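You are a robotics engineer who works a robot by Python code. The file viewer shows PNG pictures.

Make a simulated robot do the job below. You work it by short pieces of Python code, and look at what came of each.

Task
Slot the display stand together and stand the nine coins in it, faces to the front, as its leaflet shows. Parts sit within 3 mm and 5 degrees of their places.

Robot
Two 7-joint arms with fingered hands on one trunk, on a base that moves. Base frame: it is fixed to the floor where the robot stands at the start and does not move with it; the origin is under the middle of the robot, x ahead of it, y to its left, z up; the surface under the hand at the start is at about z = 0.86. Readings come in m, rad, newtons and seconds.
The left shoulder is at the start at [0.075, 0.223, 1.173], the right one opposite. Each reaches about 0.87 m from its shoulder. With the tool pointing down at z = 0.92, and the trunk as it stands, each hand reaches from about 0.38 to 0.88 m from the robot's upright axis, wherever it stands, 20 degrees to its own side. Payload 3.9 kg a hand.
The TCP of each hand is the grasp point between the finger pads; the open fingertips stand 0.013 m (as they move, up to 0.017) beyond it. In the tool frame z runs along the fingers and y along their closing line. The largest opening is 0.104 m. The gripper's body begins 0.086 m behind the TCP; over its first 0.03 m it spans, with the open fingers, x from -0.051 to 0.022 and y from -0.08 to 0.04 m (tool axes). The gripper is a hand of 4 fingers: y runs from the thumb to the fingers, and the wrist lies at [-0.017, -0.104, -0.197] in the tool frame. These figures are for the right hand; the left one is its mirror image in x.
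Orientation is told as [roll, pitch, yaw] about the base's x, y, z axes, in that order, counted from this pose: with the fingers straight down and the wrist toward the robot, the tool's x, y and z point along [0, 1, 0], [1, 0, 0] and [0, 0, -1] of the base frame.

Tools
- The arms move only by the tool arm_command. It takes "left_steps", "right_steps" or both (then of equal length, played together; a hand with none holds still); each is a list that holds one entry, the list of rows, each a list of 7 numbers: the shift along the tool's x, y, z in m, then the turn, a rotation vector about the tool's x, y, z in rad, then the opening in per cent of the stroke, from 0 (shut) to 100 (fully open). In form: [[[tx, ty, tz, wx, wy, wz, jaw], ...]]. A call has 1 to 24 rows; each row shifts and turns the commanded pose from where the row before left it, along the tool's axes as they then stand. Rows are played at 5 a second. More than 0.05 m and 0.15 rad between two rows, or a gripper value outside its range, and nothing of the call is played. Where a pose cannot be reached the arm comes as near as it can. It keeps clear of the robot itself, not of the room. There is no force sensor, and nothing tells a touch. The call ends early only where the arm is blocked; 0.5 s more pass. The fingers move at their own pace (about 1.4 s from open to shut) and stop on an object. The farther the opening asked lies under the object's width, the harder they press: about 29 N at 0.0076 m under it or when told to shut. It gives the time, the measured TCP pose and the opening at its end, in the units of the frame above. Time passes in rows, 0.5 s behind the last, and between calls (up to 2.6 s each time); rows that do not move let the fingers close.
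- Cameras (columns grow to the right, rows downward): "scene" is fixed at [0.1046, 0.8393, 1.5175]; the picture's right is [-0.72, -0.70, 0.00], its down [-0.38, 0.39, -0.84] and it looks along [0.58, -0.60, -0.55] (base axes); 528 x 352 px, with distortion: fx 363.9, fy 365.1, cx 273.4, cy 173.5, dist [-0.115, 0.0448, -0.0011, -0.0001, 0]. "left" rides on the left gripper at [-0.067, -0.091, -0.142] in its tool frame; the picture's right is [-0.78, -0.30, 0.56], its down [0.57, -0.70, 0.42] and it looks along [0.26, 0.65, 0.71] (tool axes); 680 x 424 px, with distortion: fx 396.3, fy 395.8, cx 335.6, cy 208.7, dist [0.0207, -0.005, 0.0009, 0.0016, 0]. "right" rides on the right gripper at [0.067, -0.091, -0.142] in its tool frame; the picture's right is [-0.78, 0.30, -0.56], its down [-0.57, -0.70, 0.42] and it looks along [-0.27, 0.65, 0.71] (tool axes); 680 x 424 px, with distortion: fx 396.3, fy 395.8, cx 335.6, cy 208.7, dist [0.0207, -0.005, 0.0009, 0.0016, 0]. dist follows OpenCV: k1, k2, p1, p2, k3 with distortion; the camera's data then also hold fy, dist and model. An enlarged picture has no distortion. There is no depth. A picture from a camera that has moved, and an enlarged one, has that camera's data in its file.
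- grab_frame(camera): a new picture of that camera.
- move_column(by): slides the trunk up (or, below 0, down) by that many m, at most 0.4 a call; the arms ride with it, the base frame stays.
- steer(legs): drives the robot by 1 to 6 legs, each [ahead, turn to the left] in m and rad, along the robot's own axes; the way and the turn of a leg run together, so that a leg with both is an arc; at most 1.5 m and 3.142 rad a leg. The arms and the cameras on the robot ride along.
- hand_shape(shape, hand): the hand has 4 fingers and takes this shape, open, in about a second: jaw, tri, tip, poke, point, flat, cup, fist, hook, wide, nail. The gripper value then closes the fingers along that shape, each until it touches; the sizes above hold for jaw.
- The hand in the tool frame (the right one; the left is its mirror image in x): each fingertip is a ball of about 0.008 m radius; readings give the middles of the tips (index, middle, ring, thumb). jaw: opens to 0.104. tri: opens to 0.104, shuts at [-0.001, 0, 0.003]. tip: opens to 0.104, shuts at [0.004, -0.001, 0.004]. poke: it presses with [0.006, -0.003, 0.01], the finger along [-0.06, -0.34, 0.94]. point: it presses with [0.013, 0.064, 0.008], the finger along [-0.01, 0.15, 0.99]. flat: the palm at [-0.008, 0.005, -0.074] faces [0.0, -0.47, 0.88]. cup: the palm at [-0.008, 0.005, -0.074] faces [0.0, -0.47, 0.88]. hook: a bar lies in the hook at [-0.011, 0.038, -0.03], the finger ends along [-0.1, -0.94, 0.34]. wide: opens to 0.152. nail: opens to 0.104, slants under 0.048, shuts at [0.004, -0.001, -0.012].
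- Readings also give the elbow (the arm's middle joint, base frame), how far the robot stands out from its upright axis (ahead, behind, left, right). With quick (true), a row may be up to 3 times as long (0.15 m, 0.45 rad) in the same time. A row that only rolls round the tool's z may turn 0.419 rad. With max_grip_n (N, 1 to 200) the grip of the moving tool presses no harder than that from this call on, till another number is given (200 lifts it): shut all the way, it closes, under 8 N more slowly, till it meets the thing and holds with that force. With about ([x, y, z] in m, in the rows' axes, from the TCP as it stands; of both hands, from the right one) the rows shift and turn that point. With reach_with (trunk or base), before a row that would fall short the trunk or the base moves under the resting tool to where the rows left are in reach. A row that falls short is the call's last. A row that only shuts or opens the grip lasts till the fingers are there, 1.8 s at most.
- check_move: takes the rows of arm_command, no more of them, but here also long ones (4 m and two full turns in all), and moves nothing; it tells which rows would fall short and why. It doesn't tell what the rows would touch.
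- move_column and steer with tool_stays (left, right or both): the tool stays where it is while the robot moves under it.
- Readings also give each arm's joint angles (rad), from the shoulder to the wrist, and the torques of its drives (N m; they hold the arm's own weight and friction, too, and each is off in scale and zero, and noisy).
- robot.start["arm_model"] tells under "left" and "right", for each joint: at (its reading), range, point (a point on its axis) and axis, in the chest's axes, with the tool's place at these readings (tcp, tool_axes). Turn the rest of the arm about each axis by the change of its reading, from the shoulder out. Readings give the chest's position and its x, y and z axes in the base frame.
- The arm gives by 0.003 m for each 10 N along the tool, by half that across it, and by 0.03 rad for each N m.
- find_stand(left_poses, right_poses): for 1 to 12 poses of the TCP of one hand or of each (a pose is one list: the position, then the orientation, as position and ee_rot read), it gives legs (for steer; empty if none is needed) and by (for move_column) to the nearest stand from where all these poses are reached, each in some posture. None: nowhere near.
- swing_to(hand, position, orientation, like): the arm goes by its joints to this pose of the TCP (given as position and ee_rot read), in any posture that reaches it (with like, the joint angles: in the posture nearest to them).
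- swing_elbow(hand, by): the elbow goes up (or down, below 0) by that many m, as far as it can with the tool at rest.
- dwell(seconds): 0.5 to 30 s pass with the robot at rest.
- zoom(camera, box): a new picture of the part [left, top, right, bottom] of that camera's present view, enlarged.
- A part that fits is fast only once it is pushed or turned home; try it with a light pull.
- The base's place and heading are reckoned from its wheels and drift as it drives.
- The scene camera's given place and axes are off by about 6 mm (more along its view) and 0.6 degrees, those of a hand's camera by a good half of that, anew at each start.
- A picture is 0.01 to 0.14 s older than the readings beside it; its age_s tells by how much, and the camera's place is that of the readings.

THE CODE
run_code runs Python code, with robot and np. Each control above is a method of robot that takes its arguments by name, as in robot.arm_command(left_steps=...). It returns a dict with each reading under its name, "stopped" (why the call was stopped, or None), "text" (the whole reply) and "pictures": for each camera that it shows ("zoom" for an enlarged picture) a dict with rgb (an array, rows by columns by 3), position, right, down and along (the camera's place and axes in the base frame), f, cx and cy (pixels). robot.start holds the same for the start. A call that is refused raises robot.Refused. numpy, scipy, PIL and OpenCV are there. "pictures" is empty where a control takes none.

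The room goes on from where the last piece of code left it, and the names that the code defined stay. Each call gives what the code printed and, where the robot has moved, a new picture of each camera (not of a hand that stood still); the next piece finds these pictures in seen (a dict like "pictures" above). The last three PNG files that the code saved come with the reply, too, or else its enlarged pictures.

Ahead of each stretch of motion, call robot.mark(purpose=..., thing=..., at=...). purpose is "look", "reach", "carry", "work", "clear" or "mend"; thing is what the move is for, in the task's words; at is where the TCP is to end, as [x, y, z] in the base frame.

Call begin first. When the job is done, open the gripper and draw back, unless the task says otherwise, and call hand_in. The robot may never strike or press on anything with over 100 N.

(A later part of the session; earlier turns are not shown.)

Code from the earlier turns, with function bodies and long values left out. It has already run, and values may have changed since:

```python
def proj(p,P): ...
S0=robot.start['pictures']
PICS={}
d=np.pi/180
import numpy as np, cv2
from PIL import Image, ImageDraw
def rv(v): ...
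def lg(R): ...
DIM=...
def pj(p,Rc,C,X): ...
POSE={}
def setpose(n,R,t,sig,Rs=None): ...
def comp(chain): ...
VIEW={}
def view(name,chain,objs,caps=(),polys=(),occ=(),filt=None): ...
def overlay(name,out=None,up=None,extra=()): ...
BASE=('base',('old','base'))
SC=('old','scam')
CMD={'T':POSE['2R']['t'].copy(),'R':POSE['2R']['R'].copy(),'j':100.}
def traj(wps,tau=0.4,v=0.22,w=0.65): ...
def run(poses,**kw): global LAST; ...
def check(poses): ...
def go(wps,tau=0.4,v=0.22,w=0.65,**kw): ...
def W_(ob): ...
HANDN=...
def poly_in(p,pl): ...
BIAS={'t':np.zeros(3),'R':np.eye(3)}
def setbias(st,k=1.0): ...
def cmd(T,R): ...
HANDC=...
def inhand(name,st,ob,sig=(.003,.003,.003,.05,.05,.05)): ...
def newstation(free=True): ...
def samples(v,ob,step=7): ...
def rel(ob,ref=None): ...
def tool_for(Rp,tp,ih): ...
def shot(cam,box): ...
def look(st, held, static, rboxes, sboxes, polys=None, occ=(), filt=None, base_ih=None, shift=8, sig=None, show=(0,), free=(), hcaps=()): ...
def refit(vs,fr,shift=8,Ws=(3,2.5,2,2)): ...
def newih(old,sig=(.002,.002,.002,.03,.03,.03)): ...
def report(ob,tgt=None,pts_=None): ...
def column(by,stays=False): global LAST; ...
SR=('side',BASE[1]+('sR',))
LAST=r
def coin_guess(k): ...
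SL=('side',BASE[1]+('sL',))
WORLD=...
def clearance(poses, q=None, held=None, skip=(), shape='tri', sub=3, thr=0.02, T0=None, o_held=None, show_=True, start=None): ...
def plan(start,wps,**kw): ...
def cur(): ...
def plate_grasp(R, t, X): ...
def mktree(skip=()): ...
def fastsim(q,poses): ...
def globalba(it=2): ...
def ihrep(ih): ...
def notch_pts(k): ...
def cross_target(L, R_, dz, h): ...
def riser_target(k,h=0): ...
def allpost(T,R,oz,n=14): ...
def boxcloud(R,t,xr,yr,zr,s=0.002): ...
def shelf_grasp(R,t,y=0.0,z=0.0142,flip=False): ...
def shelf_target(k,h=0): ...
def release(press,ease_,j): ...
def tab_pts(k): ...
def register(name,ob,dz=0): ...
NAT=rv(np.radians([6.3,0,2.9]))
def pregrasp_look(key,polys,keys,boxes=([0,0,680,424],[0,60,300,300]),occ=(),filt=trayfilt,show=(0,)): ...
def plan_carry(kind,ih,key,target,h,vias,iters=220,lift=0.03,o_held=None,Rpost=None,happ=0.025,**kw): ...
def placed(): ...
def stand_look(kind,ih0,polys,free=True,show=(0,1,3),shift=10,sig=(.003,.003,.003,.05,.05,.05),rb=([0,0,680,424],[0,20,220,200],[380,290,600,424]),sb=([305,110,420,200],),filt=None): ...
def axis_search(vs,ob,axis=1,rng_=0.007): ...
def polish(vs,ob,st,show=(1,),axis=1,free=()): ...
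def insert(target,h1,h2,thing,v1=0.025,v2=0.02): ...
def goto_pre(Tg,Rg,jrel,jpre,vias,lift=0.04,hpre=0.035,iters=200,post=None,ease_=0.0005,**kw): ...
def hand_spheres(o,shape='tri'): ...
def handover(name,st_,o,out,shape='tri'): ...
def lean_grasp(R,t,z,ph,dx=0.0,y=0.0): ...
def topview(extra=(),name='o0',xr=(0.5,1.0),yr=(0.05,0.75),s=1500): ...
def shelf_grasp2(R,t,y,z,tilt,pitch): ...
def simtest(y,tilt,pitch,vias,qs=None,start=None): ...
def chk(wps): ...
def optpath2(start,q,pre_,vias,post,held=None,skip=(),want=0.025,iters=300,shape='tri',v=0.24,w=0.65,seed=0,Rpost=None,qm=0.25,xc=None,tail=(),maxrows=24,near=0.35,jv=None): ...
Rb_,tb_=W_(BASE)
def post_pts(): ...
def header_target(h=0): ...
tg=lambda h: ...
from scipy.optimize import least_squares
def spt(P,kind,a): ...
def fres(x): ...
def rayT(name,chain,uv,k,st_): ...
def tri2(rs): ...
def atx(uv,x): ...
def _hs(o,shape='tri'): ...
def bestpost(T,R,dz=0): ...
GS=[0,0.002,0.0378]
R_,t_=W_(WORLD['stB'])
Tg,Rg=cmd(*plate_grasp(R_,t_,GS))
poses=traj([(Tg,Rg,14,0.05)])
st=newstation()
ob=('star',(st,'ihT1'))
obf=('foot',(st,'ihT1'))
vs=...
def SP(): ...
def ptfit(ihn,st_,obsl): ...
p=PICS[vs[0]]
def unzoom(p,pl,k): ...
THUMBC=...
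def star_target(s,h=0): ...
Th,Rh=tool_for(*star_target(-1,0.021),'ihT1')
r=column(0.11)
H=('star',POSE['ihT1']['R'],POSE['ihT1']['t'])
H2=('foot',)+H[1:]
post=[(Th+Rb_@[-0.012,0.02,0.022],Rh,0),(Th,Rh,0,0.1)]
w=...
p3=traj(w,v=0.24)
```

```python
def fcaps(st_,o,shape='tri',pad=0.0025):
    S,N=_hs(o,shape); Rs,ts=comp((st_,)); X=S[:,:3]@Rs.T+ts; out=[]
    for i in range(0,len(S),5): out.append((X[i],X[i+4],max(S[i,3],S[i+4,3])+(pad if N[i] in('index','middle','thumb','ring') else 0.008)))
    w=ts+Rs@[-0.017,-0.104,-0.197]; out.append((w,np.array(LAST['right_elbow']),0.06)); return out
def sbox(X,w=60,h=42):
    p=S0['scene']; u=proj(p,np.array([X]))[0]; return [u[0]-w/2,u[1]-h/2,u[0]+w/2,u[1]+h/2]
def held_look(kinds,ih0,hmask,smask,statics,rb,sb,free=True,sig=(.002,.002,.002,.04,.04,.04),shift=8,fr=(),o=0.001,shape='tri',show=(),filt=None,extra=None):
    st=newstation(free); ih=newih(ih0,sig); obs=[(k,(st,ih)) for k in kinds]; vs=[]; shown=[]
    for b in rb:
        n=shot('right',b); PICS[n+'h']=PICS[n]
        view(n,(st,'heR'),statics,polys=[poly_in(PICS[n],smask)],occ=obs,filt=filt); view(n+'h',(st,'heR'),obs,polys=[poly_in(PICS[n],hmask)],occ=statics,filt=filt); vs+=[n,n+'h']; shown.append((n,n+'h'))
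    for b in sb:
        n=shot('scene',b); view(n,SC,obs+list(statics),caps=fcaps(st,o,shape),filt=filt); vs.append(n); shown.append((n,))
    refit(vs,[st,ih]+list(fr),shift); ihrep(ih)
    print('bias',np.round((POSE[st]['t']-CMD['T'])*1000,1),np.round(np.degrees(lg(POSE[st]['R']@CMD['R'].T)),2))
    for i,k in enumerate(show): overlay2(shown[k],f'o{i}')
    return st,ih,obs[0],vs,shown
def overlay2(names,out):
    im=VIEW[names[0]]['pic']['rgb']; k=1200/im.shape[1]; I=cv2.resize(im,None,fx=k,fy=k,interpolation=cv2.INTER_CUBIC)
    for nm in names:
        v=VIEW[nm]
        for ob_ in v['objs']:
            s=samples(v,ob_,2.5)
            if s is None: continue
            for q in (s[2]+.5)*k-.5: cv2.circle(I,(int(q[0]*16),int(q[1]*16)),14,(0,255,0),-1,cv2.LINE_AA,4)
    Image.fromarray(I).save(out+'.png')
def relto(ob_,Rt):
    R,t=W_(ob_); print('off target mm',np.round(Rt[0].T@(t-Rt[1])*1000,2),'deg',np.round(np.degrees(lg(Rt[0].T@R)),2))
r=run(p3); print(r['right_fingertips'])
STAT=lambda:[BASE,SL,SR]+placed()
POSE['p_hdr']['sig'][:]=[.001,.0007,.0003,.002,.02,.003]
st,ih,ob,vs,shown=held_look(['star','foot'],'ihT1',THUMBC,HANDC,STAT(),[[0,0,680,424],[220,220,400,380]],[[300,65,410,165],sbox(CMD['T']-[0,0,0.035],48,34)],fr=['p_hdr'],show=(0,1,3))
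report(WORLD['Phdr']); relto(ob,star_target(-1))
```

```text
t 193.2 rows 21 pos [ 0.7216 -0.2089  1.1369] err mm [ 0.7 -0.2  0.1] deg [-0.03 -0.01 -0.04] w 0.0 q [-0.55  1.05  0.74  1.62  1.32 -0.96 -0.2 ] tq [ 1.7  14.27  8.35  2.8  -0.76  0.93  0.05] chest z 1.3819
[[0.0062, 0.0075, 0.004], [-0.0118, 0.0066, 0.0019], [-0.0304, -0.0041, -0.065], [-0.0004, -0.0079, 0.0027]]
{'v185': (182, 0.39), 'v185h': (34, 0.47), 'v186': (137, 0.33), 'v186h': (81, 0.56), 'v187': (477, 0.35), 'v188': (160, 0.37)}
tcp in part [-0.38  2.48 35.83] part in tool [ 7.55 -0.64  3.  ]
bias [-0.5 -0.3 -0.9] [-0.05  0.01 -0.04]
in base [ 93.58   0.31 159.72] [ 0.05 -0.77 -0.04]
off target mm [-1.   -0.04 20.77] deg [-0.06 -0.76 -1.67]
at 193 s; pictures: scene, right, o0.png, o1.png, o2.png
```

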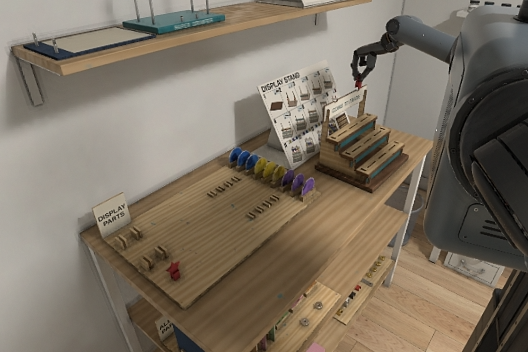

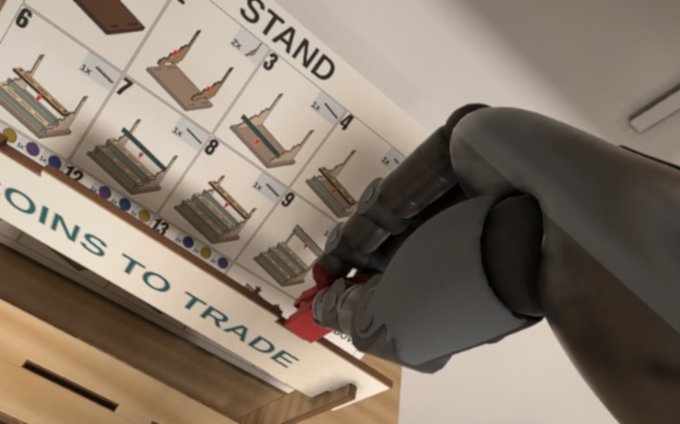

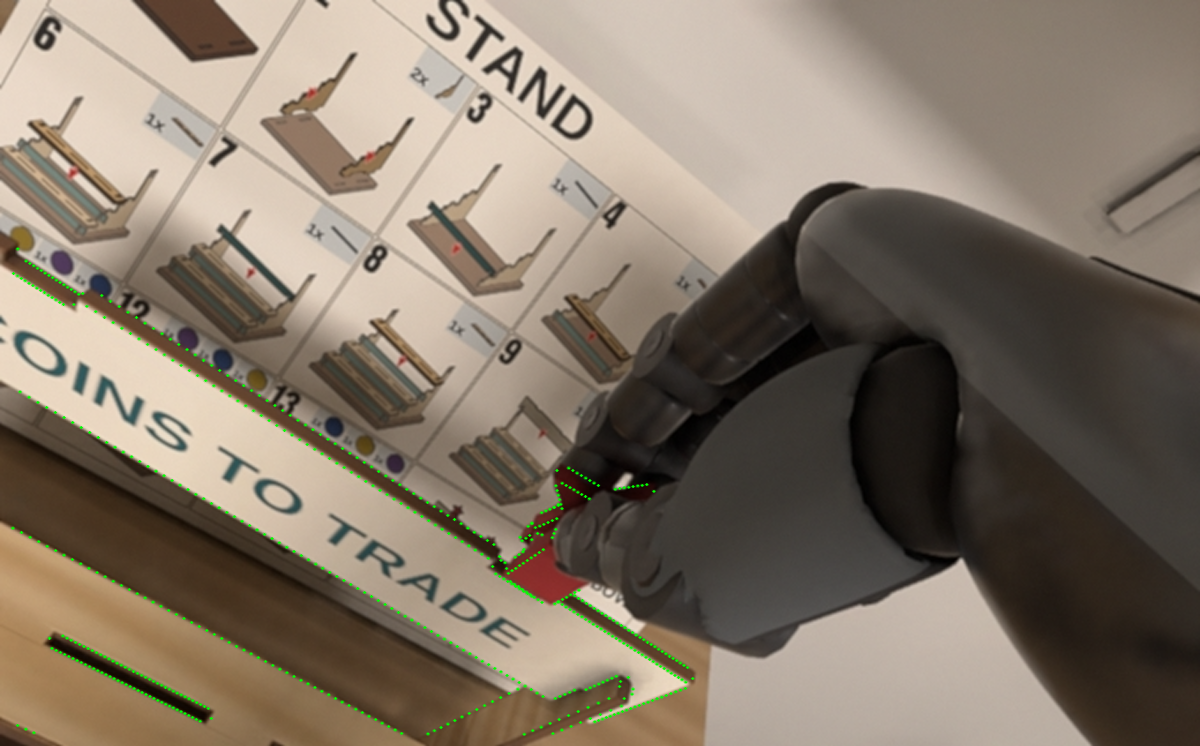

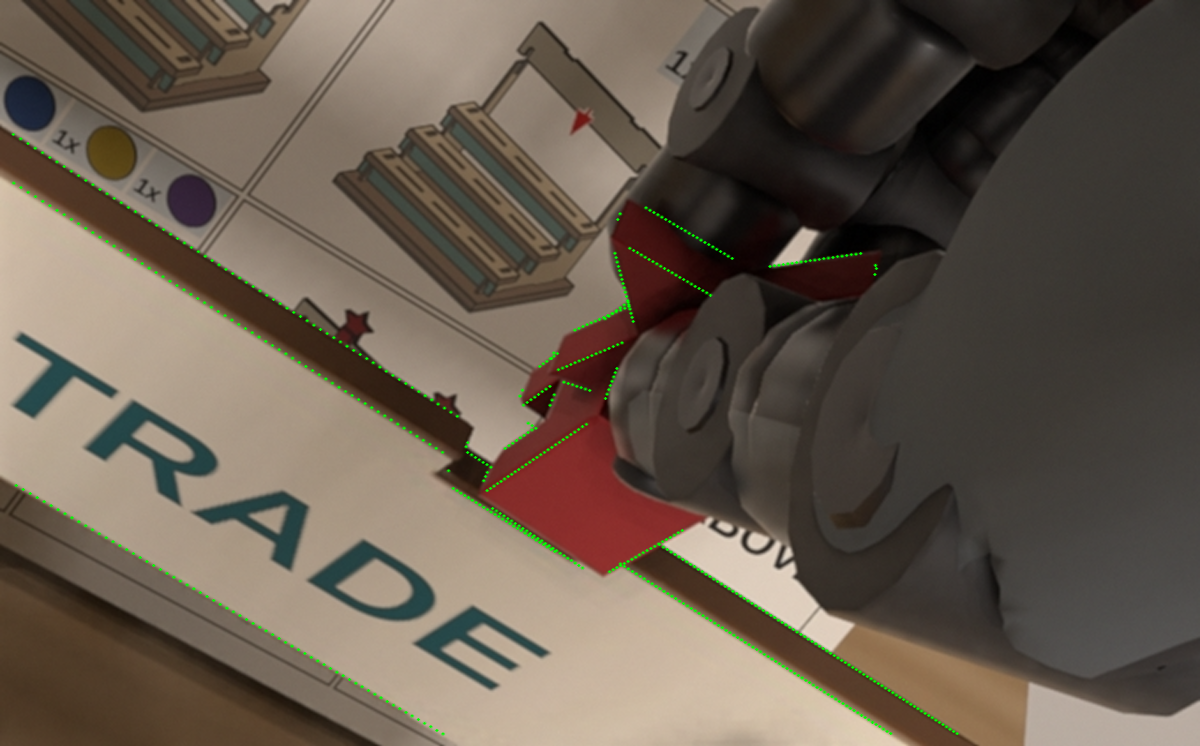

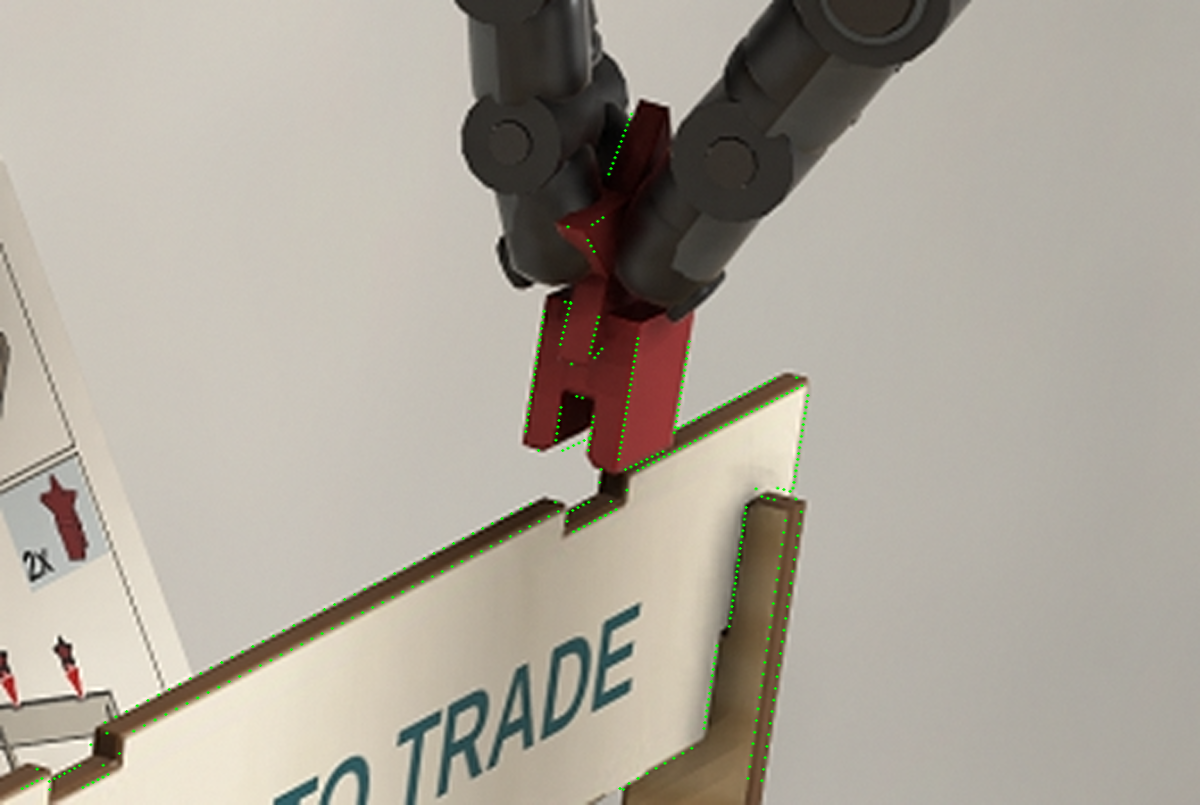

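```python
def seat(target,h1,h2,h3,thing,tol=0.002,v=0.02):
    setbias(st); tg=lambda h:cmd(*tool_for(*target(h),ih))
    robot.mark(purpose='work',thing=thing,at=list(map(float,tg(h3)[0])))
    r=go([(*tg(h1),0,v),(*tg(h2),0,v)],tau=0.2,w=0.15)
    ez=r['right_position'][2]-CMD['T'][2]-BIAS['t'][2]*0
    if ez<tol: r=go([(*tg(h3),0,v)],tau=0.2)
    else: print('RESISTS',ez)
    return r
r=seat(lambda h:star_target(-1,h),0.0135,0.0055,-0.001,'first star')
st,ih,ob,vs,shown=held_look(['star','foot'],ih,THUMBC,HANDC,STAT(),[[0,0,680,424],[220,220,400,380]],[[300,65,410,165],sbox(CMD['T']-[0,0,0.025],48,34)],free=False,fr=['p_hdr'],show=(1,3),shift=6)
report(WORLD['Phdr']); relto(ob,star_target(-1))
```

```text
t 194.5 rows 5 pos [ 0.7228 -0.2089  1.1205] err mm [ 0.3 -0.3 -1.1] deg [ 0.15 -0.17  0.1 ] w 0.0 q [-0.52  1.05  0.71  1.58  1.35 -0.95 -0.26] tq [ 2.83 14.05  8.45  2.75 -0.63  0.92  0.08] chest z 1.3819
t 195.5 rows 3 pos [ 0.7228 -0.2075  1.1167] err mm [0.3 1.1 1.6] deg [ 0.11 -0.3   0.09] w 0.0 q [-0.52  1.04  0.7   1.58  1.34 -0.94 -0.27] tq [ 1.07 12.56  7.46  2.47 -0.61  0.59  0.04] chest z 1.3827
{'v190': (191, 0.36), 'v190h': (31, 0.42), 'v191': (110, 0.4), 'v191h': (74, 0.4), 'v192': (461, 0.38), 'v193': (147, 0.18)}
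tcp in part [-0.74  2.96 36.22] part in tool [ 7.05 -0.79  2.29]
bias [-1.   0.2  0.9] [ 0.1  -0.28  0.1 ]
in base [ 93.97   0.71 159.73] [ 0.03 -1.46 -0.03]
off target mm [ 0.6  -0.35  0.39] deg [-0.03 -0.12  0.82]
at 195 s; pictures: scene, right, o0.png, o1.png
```

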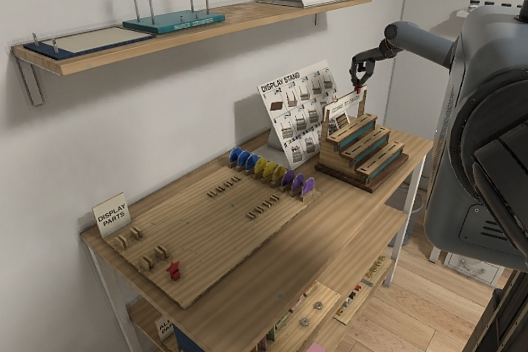

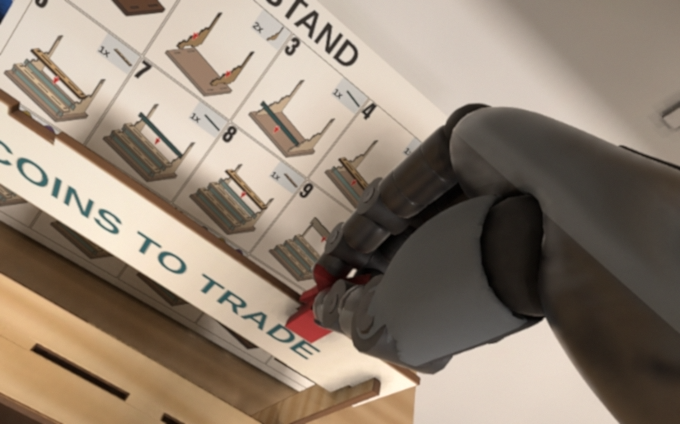

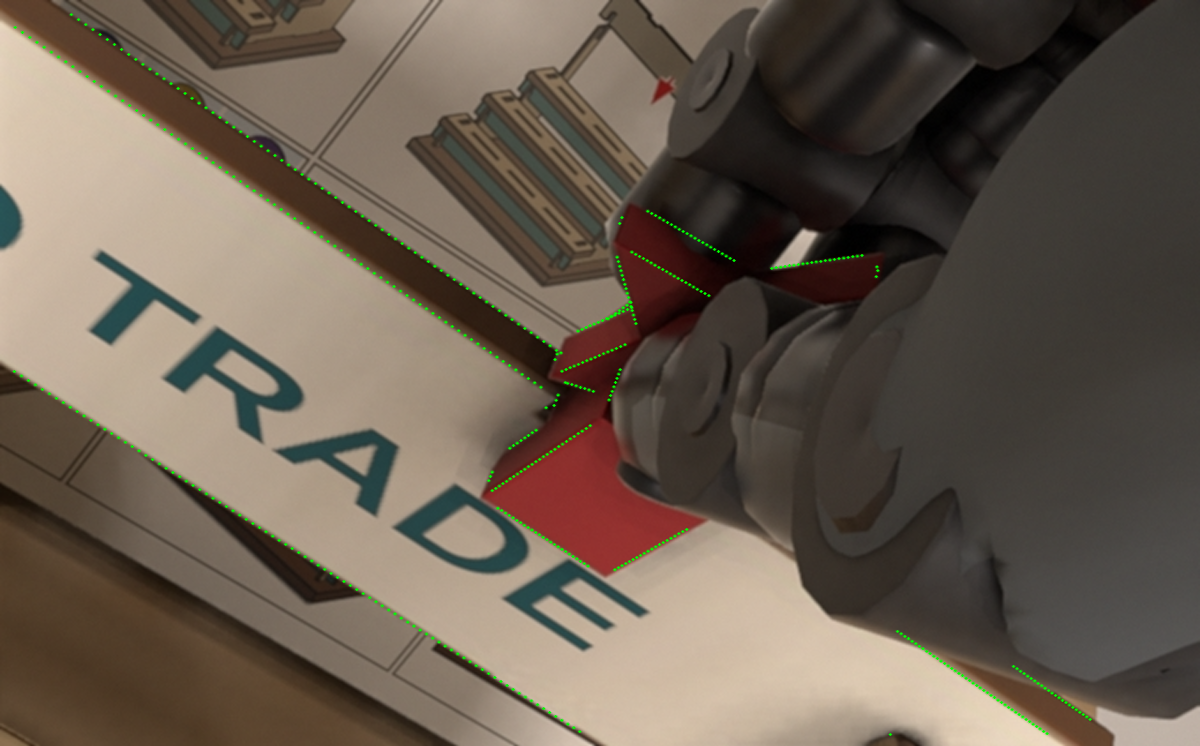

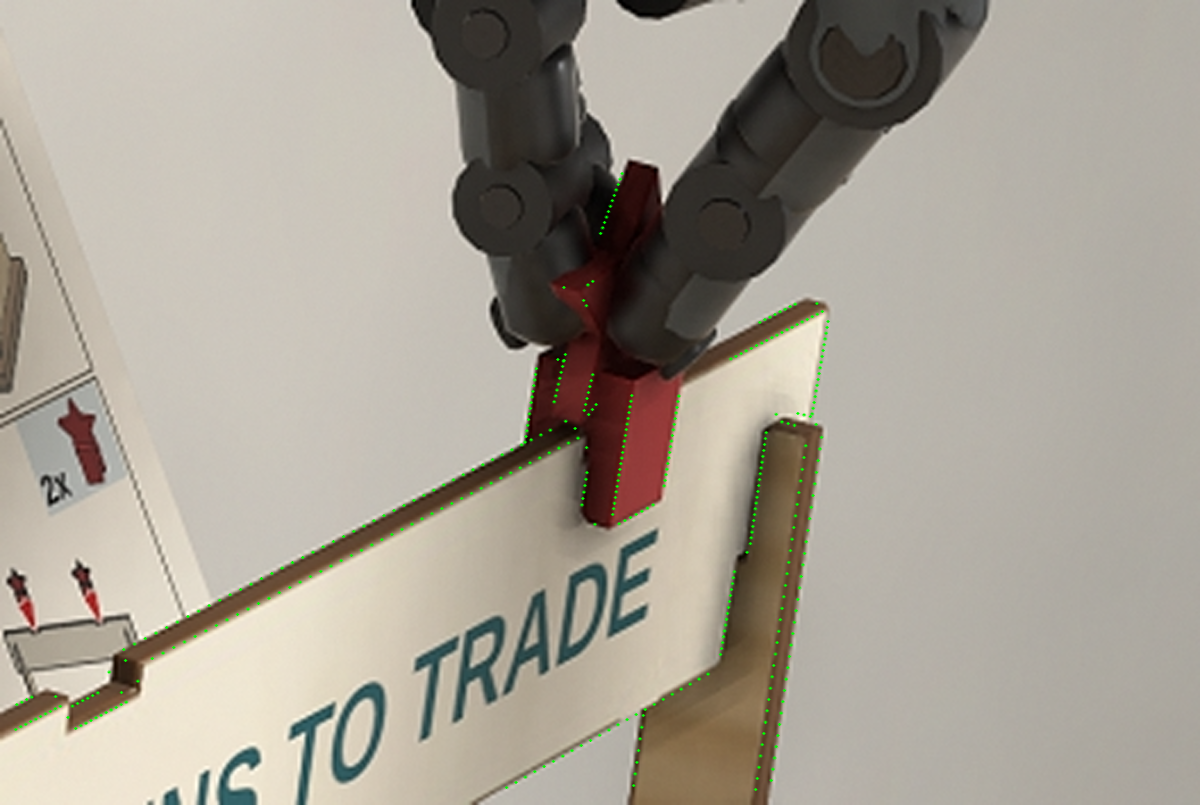

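```python
def register2(name,ob_,kinds,dz=0):
    R,t=rel(ob_); setpose('p_'+name,R,t+[0,0,dz],[.001,.001,.001,.02,.03,.03])
    for i,k in enumerate(kinds): WORLD['P'+name+'f'*i]=(k,BASE[1]+('p_'+name,))
register2('st1',ob,['star','foot']); BIAS['t']*=0;BIAS['R']=np.eye(3)
GS=[0,0.002,0.0375]
R_,t_=W_(WORLD['stA']); Tg,Rg=plate_grasp(R_,t_,GS)
s0=(CMD['T']+[0,0,0.0018],CMD['R'].copy(),16)
post=[(Tg+[0,-0.005,0.06],Rg,14),(Tg+[0,0,0.028],Rg,14,0.12)]
w=optpath2(s0,LAST['right_joint angles'],[(s0[0]+[0,0,0.035],s0[1],16,0.12)],[[0.72,-0.05,1.16,5,0,0],[0.72,0.2,1.07,5,0,0],[0.66,0.54,0.98,5,0,0]],post,iters=300,Rpost=NAT.T,qm=0.25,want=0.03,v=0.24)
p1=plan(s0,w,v=0.24); s1=clearance(p1,start=s0,thr=0.03); p2=plan(p1[-1],[(Tg,Rg,14,0.06)]); clearance(p2,q=s1[-1][0],start=p1[-1],thr=0.02); c=check(p1+p2); print(c); print(np.round([p[0] for p in p1[::2]],3))
```

```text
cost 5.61 t 21.7 [[0.728, -0.056, 1.158, 5.0, -0.178, 0.0], [0.72, 0.197, 1.075, 4.581, 0.0, 0.132], [0.67, 0.54, 0.973, 5.0, 0.0, -0.341]]
 rows 23 close: {'thumb-Pst1': (np.float64(4.7), 1), 'index-Pst1': (np.float64(6.2), 0), 'middle-Pst1': (np.float64(6.9), 0), 'thumb-stA': (np.float64(7.6), 22), 'middle-stA': (np.float64(12.9), 22), 'index-stA': (np.float64(13.1), 22)}
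 margins [0.57 0.44 1.55 0.29 1.51 0.64 1.57] end q [ 0.6   0.04 -1.01  1.16 -0.23 -1.26  1.43] elbow [0.41 0.25 1.15]
 rows 5 close: {'thumb-stA': (np.float64(3.6), 4), 'index-stA': (np.float64(5.6), 4), 'middle-stA': (np.float64(6.5), 3)}
 margins [1.75 0.42 1.53 1.03 2.62 0.76 1.52] end q [ 0.6   0.02 -1.04  1.06 -0.24 -1.18  1.48] elbow [0.41 0.25 1.15]
every row is in reach
[[ 0.723 -0.209  1.123]
 [ 0.723 -0.183  1.151]
 [ 0.727 -0.094  1.156]
 [ 0.726 -0.003  1.141]
 [ 0.723  0.086  1.112]
 [ 0.72   0.174  1.083]
 [ 0.71   0.263  1.056]
 [ 0.697  0.351  1.029]
 [ 0.684  0.44   1.003]
 [ 0.67   0.528  0.978]
 [ 0.655  0.597  0.956]
 [ 0.654  0.604  0.935]]
at 195 s; pictures: scene
```

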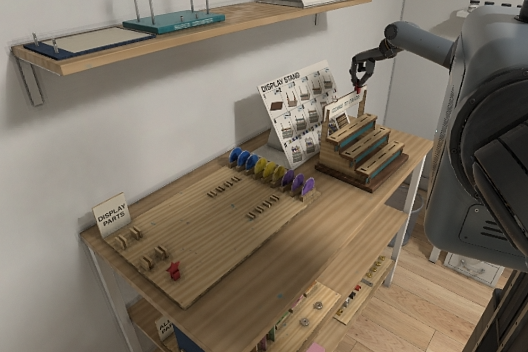

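```python
robot.mark(purpose='clear',thing='first star',at=list(map(float,CMD['T']+[0,0,0.035])))
r=release(0,0.0018,16)
robot.mark(purpose='reach',thing='second star',at=list(map(float,Tg)))
r=run(p1)
st,vs=pregrasp_look('stA',[HANDN],['stA','stAf'],boxes=([0,0,680,424],[200,200,420,400]),filt=None,show=(1,))
n=shot('scene',[315,72,385,122]); view(n,SC,STAT(),caps=fcaps(st,0.014)); refit([n],['p_hdr','p_st1'],4); report(WORLD['Phdr']); relto(WORLD['Pst1'],star_target(-1)); overlay(n,'o1')
```

```text
t 197.0 rows 2 pos [ 0.7236 -0.2084  1.1165] err mm [ 1.1  0.2 -0.4] deg [ 0.15 -0.17  0.1 ] w 0.0181 q [-0.52  1.04  0.7   1.58  1.35 -0.94 -0.27] tq [ 2.3  13.83  8.33  2.69 -0.66  0.79  0.03] chest z 1.3814
t 202.1 rows 23 pos [0.6527 0.6038 0.9347] err mm [-0.9 -0.4 -0.6] deg [-0.05 -0.13 -0.08] w 0.0171 q [ 0.63  0.06 -1.06  1.16 -0.18 -1.26  1.46] tq [13.13 -3.19  3.81  5.83 -1.5   0.23  0.08] chest z 1.3811
{'v194': (32, 0.48), 'v195': (68, 0.55)}
tcp in part frame [ 0.5  2.  65.7] bias [-0.3  0.   0.2] [-0.06 -0.12 -0.08]
{'v196': (281, 0.37)}
in base [ 94.13  -0.22 159.97] [ 0.02 -1.48  0.01]
off target mm [0.43 0.49 0.38] deg [0.05 1.29 0.96]
at 202 s; pictures: scene, right, o0.png, o1.png
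```

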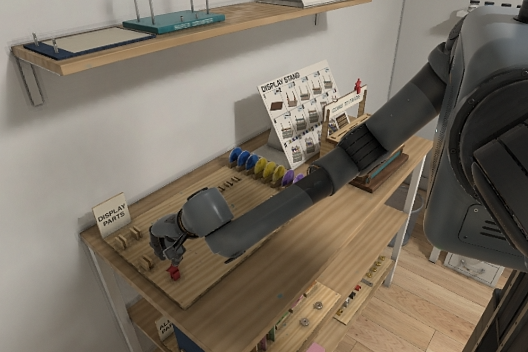

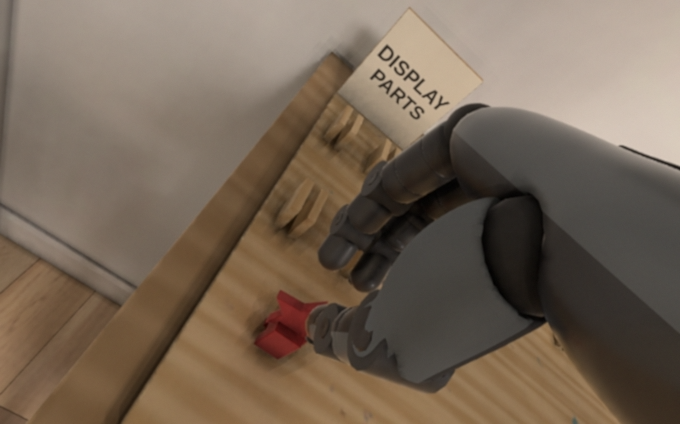

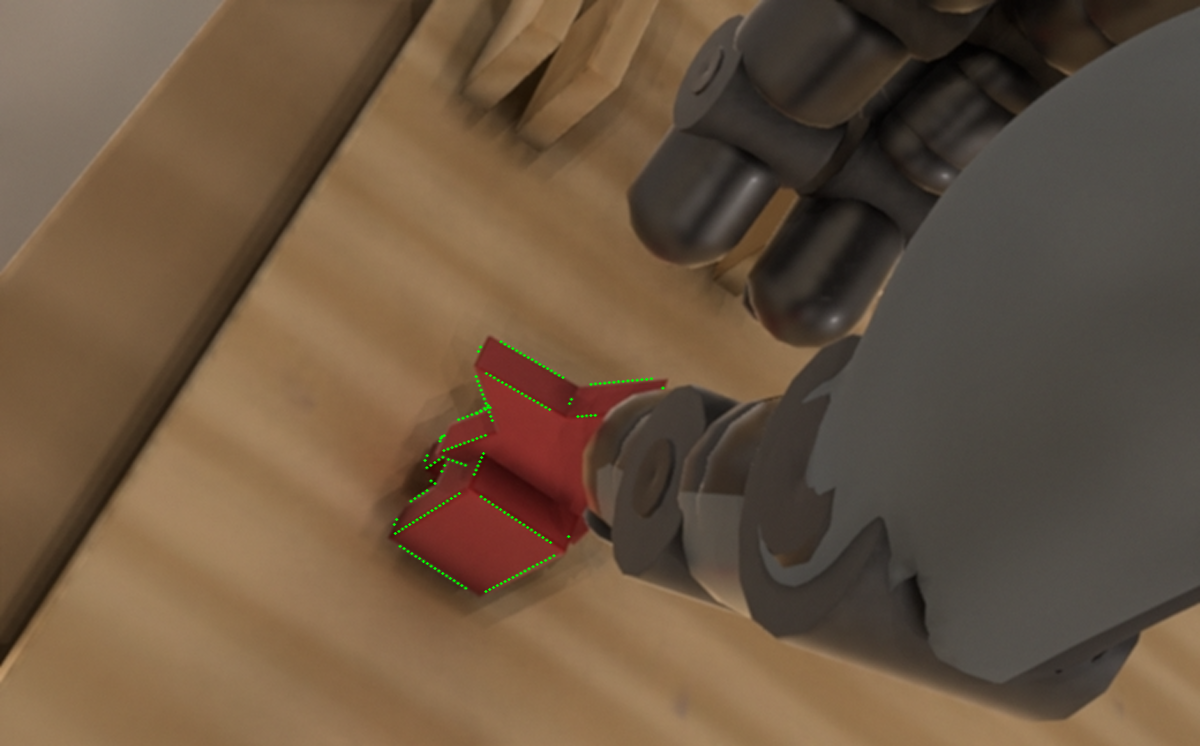

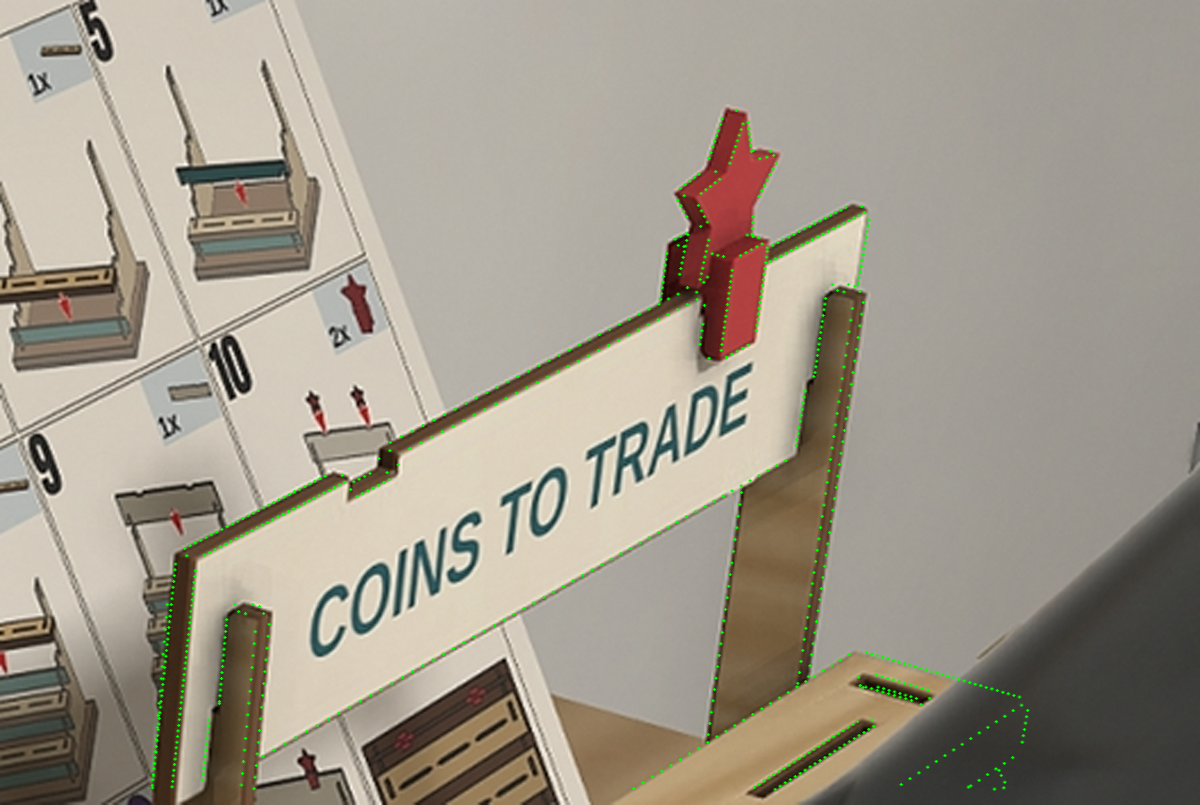

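```python
setbias(st,0.8)
Tg,Rg=cmd(*plate_grasp(R_,t_,GS))
poses=traj([(Tg,Rg,CMD['j'],0.05)]);poses.append((Tg,Rg,0.0)); r=run(poses); print(r['right_fingertips'])
del WORLD['stA'],WORLD['stAf']
setpose('ihT2',POSE['ihT1']['R'],POSE['ihT1']['t'],[.002]*3+[.04]*3)
st,ih,ob,vs,shown=held_look(['star','foot'],'ihT2',THUMBC,HANDC,[],[[220,220,400,380]],[[152,245,212,291]],show=(0,1),shift=12,sig=(.002,.002,.002,.05,.03,.03))
BIAS['t']*=0;BIAS['R']=np.eye(3)
```

```text
t 204.9 rows 6 pos [0.6544 0.6046 0.9063] err mm [ 0.5  0.4 -0.8] deg [-0.17 -0.12 -0.27] w 0.0009 q [ 0.63  0.03 -1.08  1.06 -0.2  -1.19  1.51] tq [13.51 -3.68  4.07  5.18 -1.44  0.14  0.06] chest z 1.3811
[[0.0086, 0.0093, 0.0045], [-0.0112, 0.0061, 0.0029], [-0.0296, -0.0077, -0.0589], [-0.0003, -0.0069, 0.0024]]
{'v198h': (89, 0.77)}
tcp in part [-1.12  2.75 36.19] part in tool [7.98 0.39 5.62]
bias [ 0.2  0.2 -0.4] [-0.17 -0.12 -0.27]
at 205 s; pictures: scene, right, o0.png, o1.png
```

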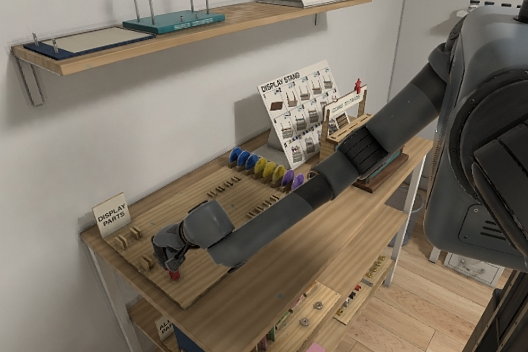

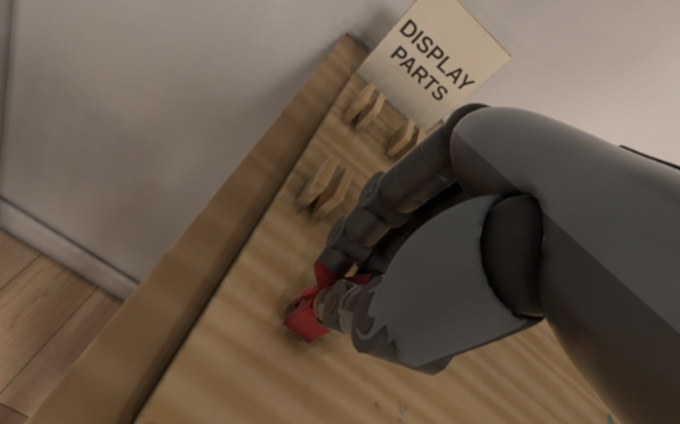

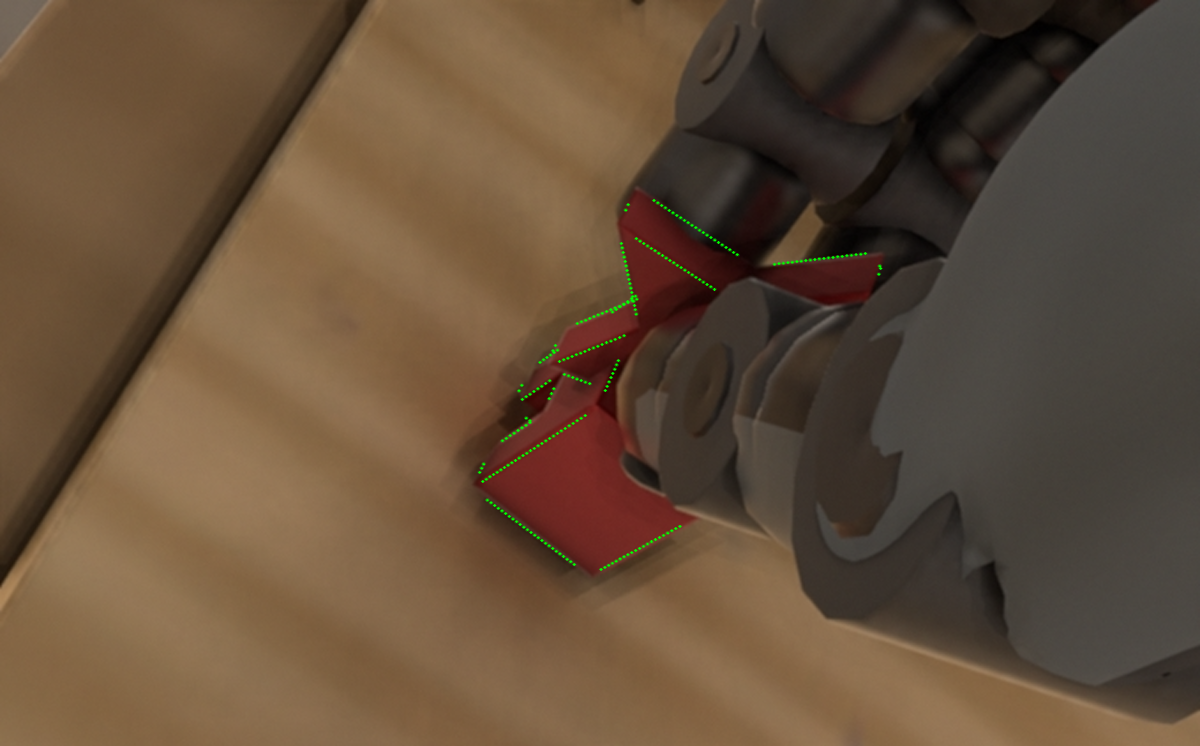

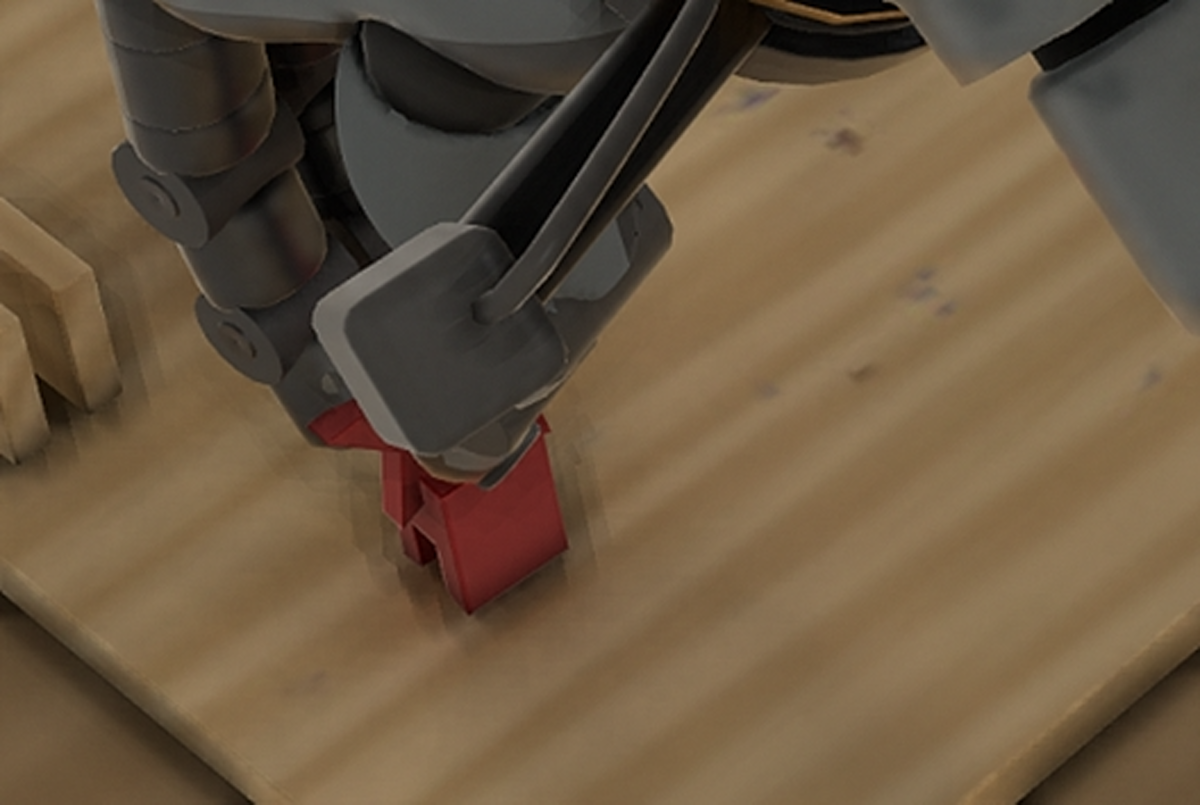

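```python
Th,Rh=tool_for(*star_target(1,0.0215),ih); ih0=ih
H2=('foot',POSE[ih]['R'],POSE[ih]['t'])
post=[(Th+Rb_@[-0.008,0.02,0.022],Rh,0),(Th,Rh,0,0.1)]
w=optpath2(cur(),LAST['right_joint angles'],[(CMD['T']+[0,0,0.025],CMD['R'],0,0.1)],[[0.69,0.35,1.04,5,0,0],[0.71,0.08,1.14,4,0,0]],post,held=H2,want=0.03,qm=0.25,iters=200,Rpost=NAT.T)
p3=traj(w,v=0.24); clearance(p3,held=H2,thr=0.03); c=check(p3); print(c,Th); assert 'every row' in c and len(p3)<=24
robot.mark(purpose='carry',thing='second star',at=list(map(float,Th)))
r=run(p3); print(r['right_fingertips'])
st,ih,ob,vs,shown=held_look(['star','foot'],ih0,THUMBC,HANDC,STAT(),[[0,0,680,424],[220,220,400,380]],[[300,65,410,165],sbox(CMD['T']-[0,0,0.035],48,34)],fr=['p_hdr','p_st1'],show=(1,3))
report(WORLD['Phdr']); relto(ob,star_target(1))
```

```text
cost 4.87 t 11.0 [[0.694, 0.34, 1.055, 5.618, -0.399, -0.946], [0.723, 0.09, 1.155, 5.283, -0.599, -1.19]]
 rows 20 close: {'HELD-tray': (np.float64(3.0), 0), 'HELD-Phdr': (np.float64(8.1), 19), 'thumb-tray': (np.float64(27.1), 0), 'index-tray': (np.float64(27.9), 0), 'middle-tray': (np.float64(27.9), 0)}
 margins [0.47 0.45 1.49 0.21 1.81 0.62 1.51] end q [-0.67  1.01  0.63  2.05  1.05 -0.89  0.18] elbow [ 0.23 -0.12  1.28]
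every row is in reach [ 0.7122 -0.069   1.1373]
t 209.4 rows 20 pos [ 0.7133 -0.068   1.1371] err mm [ 1.1  1.  -0.2] deg [-0.15 -0.11 -0.12] w 0.0009 q [-0.68  1.03  0.62  2.05  1.05 -0.87  0.2 ] tq [ 2.47 10.49  8.15  2.03 -1.04  0.89  0.03] chest z 1.3809
[[0.0073, 0.0086, 0.003], [-0.0112, 0.0061, 0.0029], [-0.03, -0.0045, -0.0652], [-0.0003, -0.0069, 0.0024]]
{'v201': (156, 0.4), 'v201h': (34, 0.5), 'v202': (146, 0.4), 'v202h': (81, 0.44), 'v203': (501, 0.37), 'v204': (244, 0.35)}
tcp in part [ 0.17  2.46 36.29] part in tool [6.5  2.72 7.74]
bias [-0.1  0.4 -1.2] [-0.13 -0.12 -0.15]
in base [ 93.52   0.34 159.84] [-0.01 -0.86  0.05]
off target mm [-0.55  1.64 20.24] deg [ 2.43 -2.11 -2.12]
at 209 s; pictures: scene, right, o0.png, o1.png
```

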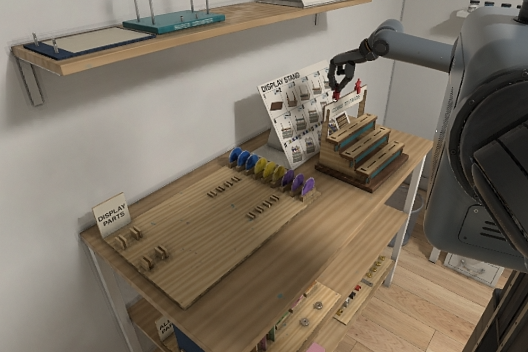

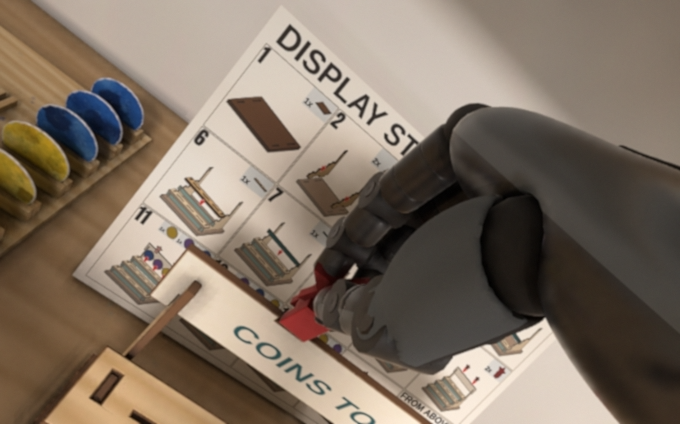

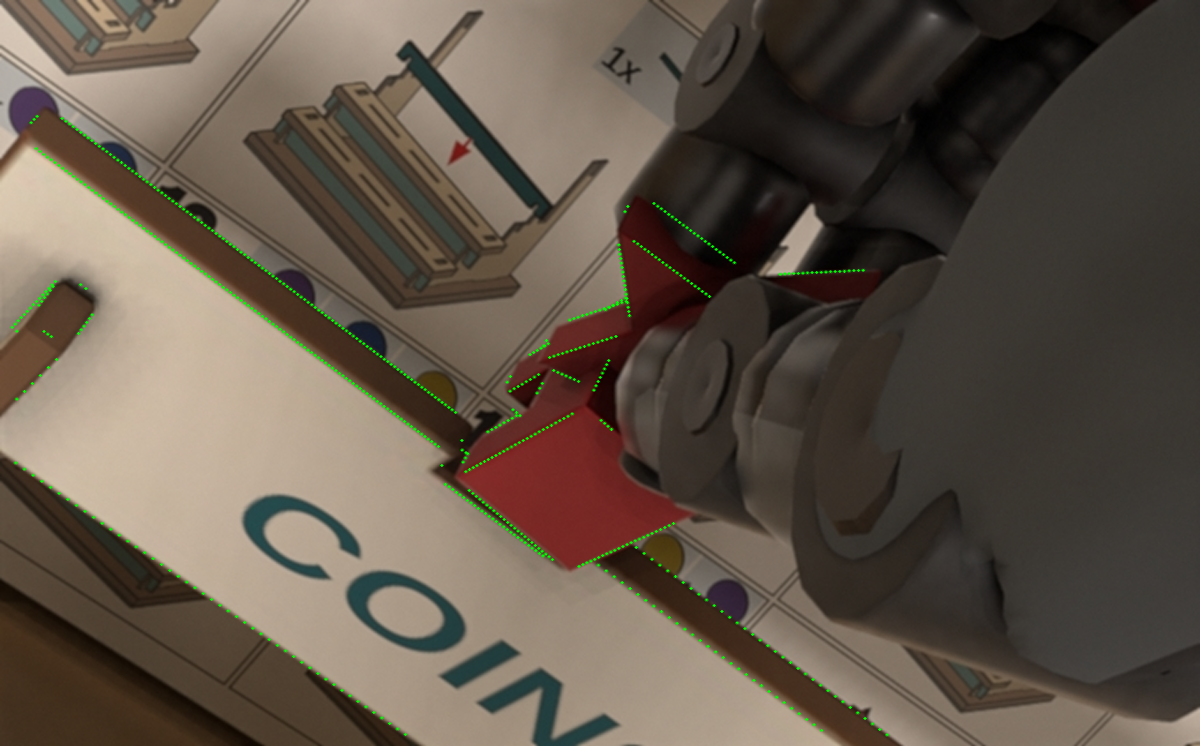

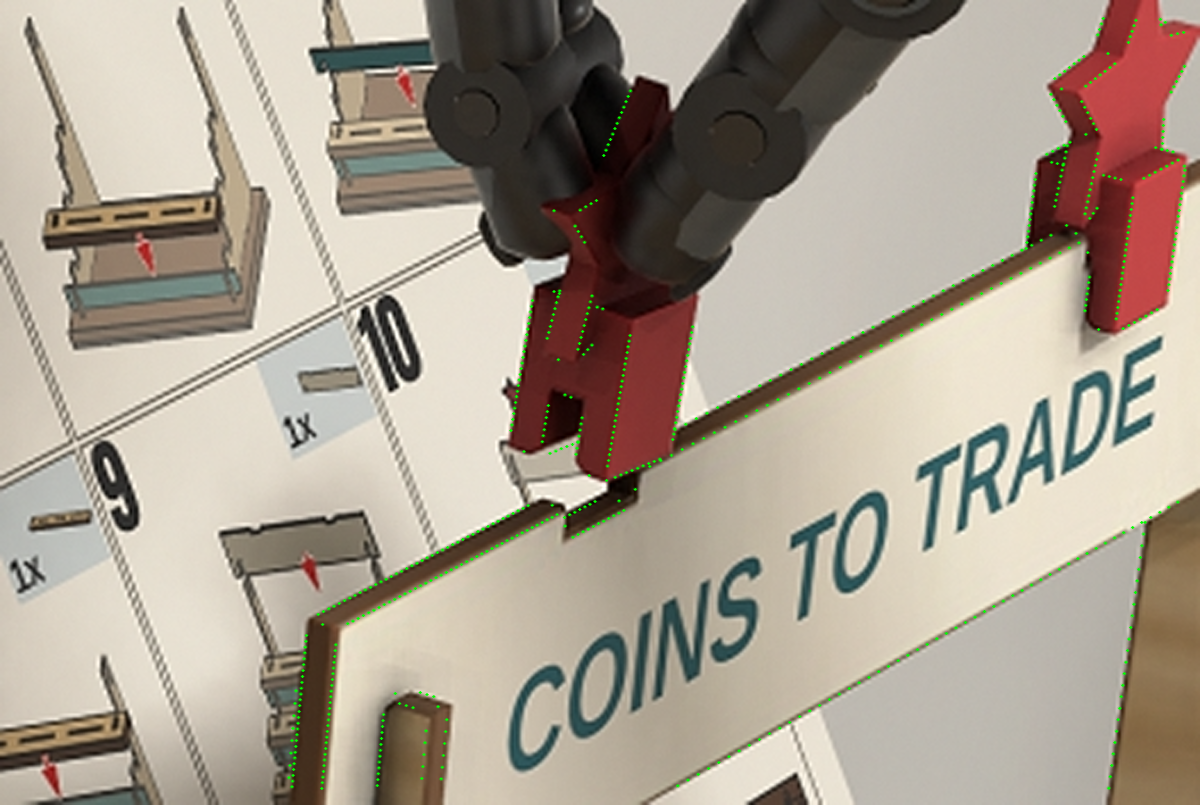

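```python
r=seat(lambda h:star_target(1,h),0.0135,0.0055,-0.001,'second star',v=0.016)
st,ih,ob,vs,shown=held_look(['star','foot'],ih,THUMBC,HANDC,STAT(),[[0,0,680,424],[220,220,400,380]],[[300,65,410,165],sbox(CMD['T']-[0,0,0.025],48,34)],free=False,fr=['p_hdr','p_st1'],show=(1,3),shift=6)
report(WORLD['Phdr']); relto(ob,star_target(1))
```

```text
t 210.9 rows 6 pos [ 0.7144 -0.0687  1.1219] err mm [ 0.1  0.3 -0.6] deg [ 0.15 -0.2  -0.09] w 0.0009 q [-0.67  1.06  0.58  2.02  1.05 -0.87  0.17] tq [ 2.86  9.64  8.76  2.19 -1.11  0.88  0.  ] chest z 1.3809
t 211.8 rows 4 pos [ 0.7148 -0.0685  1.1182] err mm [0.4 0.5 2.2] deg [ 0.06 -0.34 -0.1 ] w 0.0009 q [-0.66  1.06  0.56  2.02  1.04 -0.86  0.16] tq [ 1.96  9.28  7.01  1.22 -0.88  0.64  0.  ] chest z 1.381
{'v206': (174, 0.32), 'v206h': (31, 0.64), 'v207': (159, 0.36), 'v207h': (76, 0.34), 'v208': (491, 0.37), 'v209': (229, 0.35)}
tcp in part [-0.07  2.53 36.43] part in tool [6.61 2.38 7.72]
bias [-0.4  0.3  0.9] [ 0.05 -0.35 -0.1 ]
in base [ 93.41   0.4  159.86] [-0.02 -0.85 -0.  ]
off target mm [ 0.11 -0.34  1.03] deg [-0.18 -0.16  0.1 ]
at 212 s; pictures: scene, right, o0.png, o1.png
```

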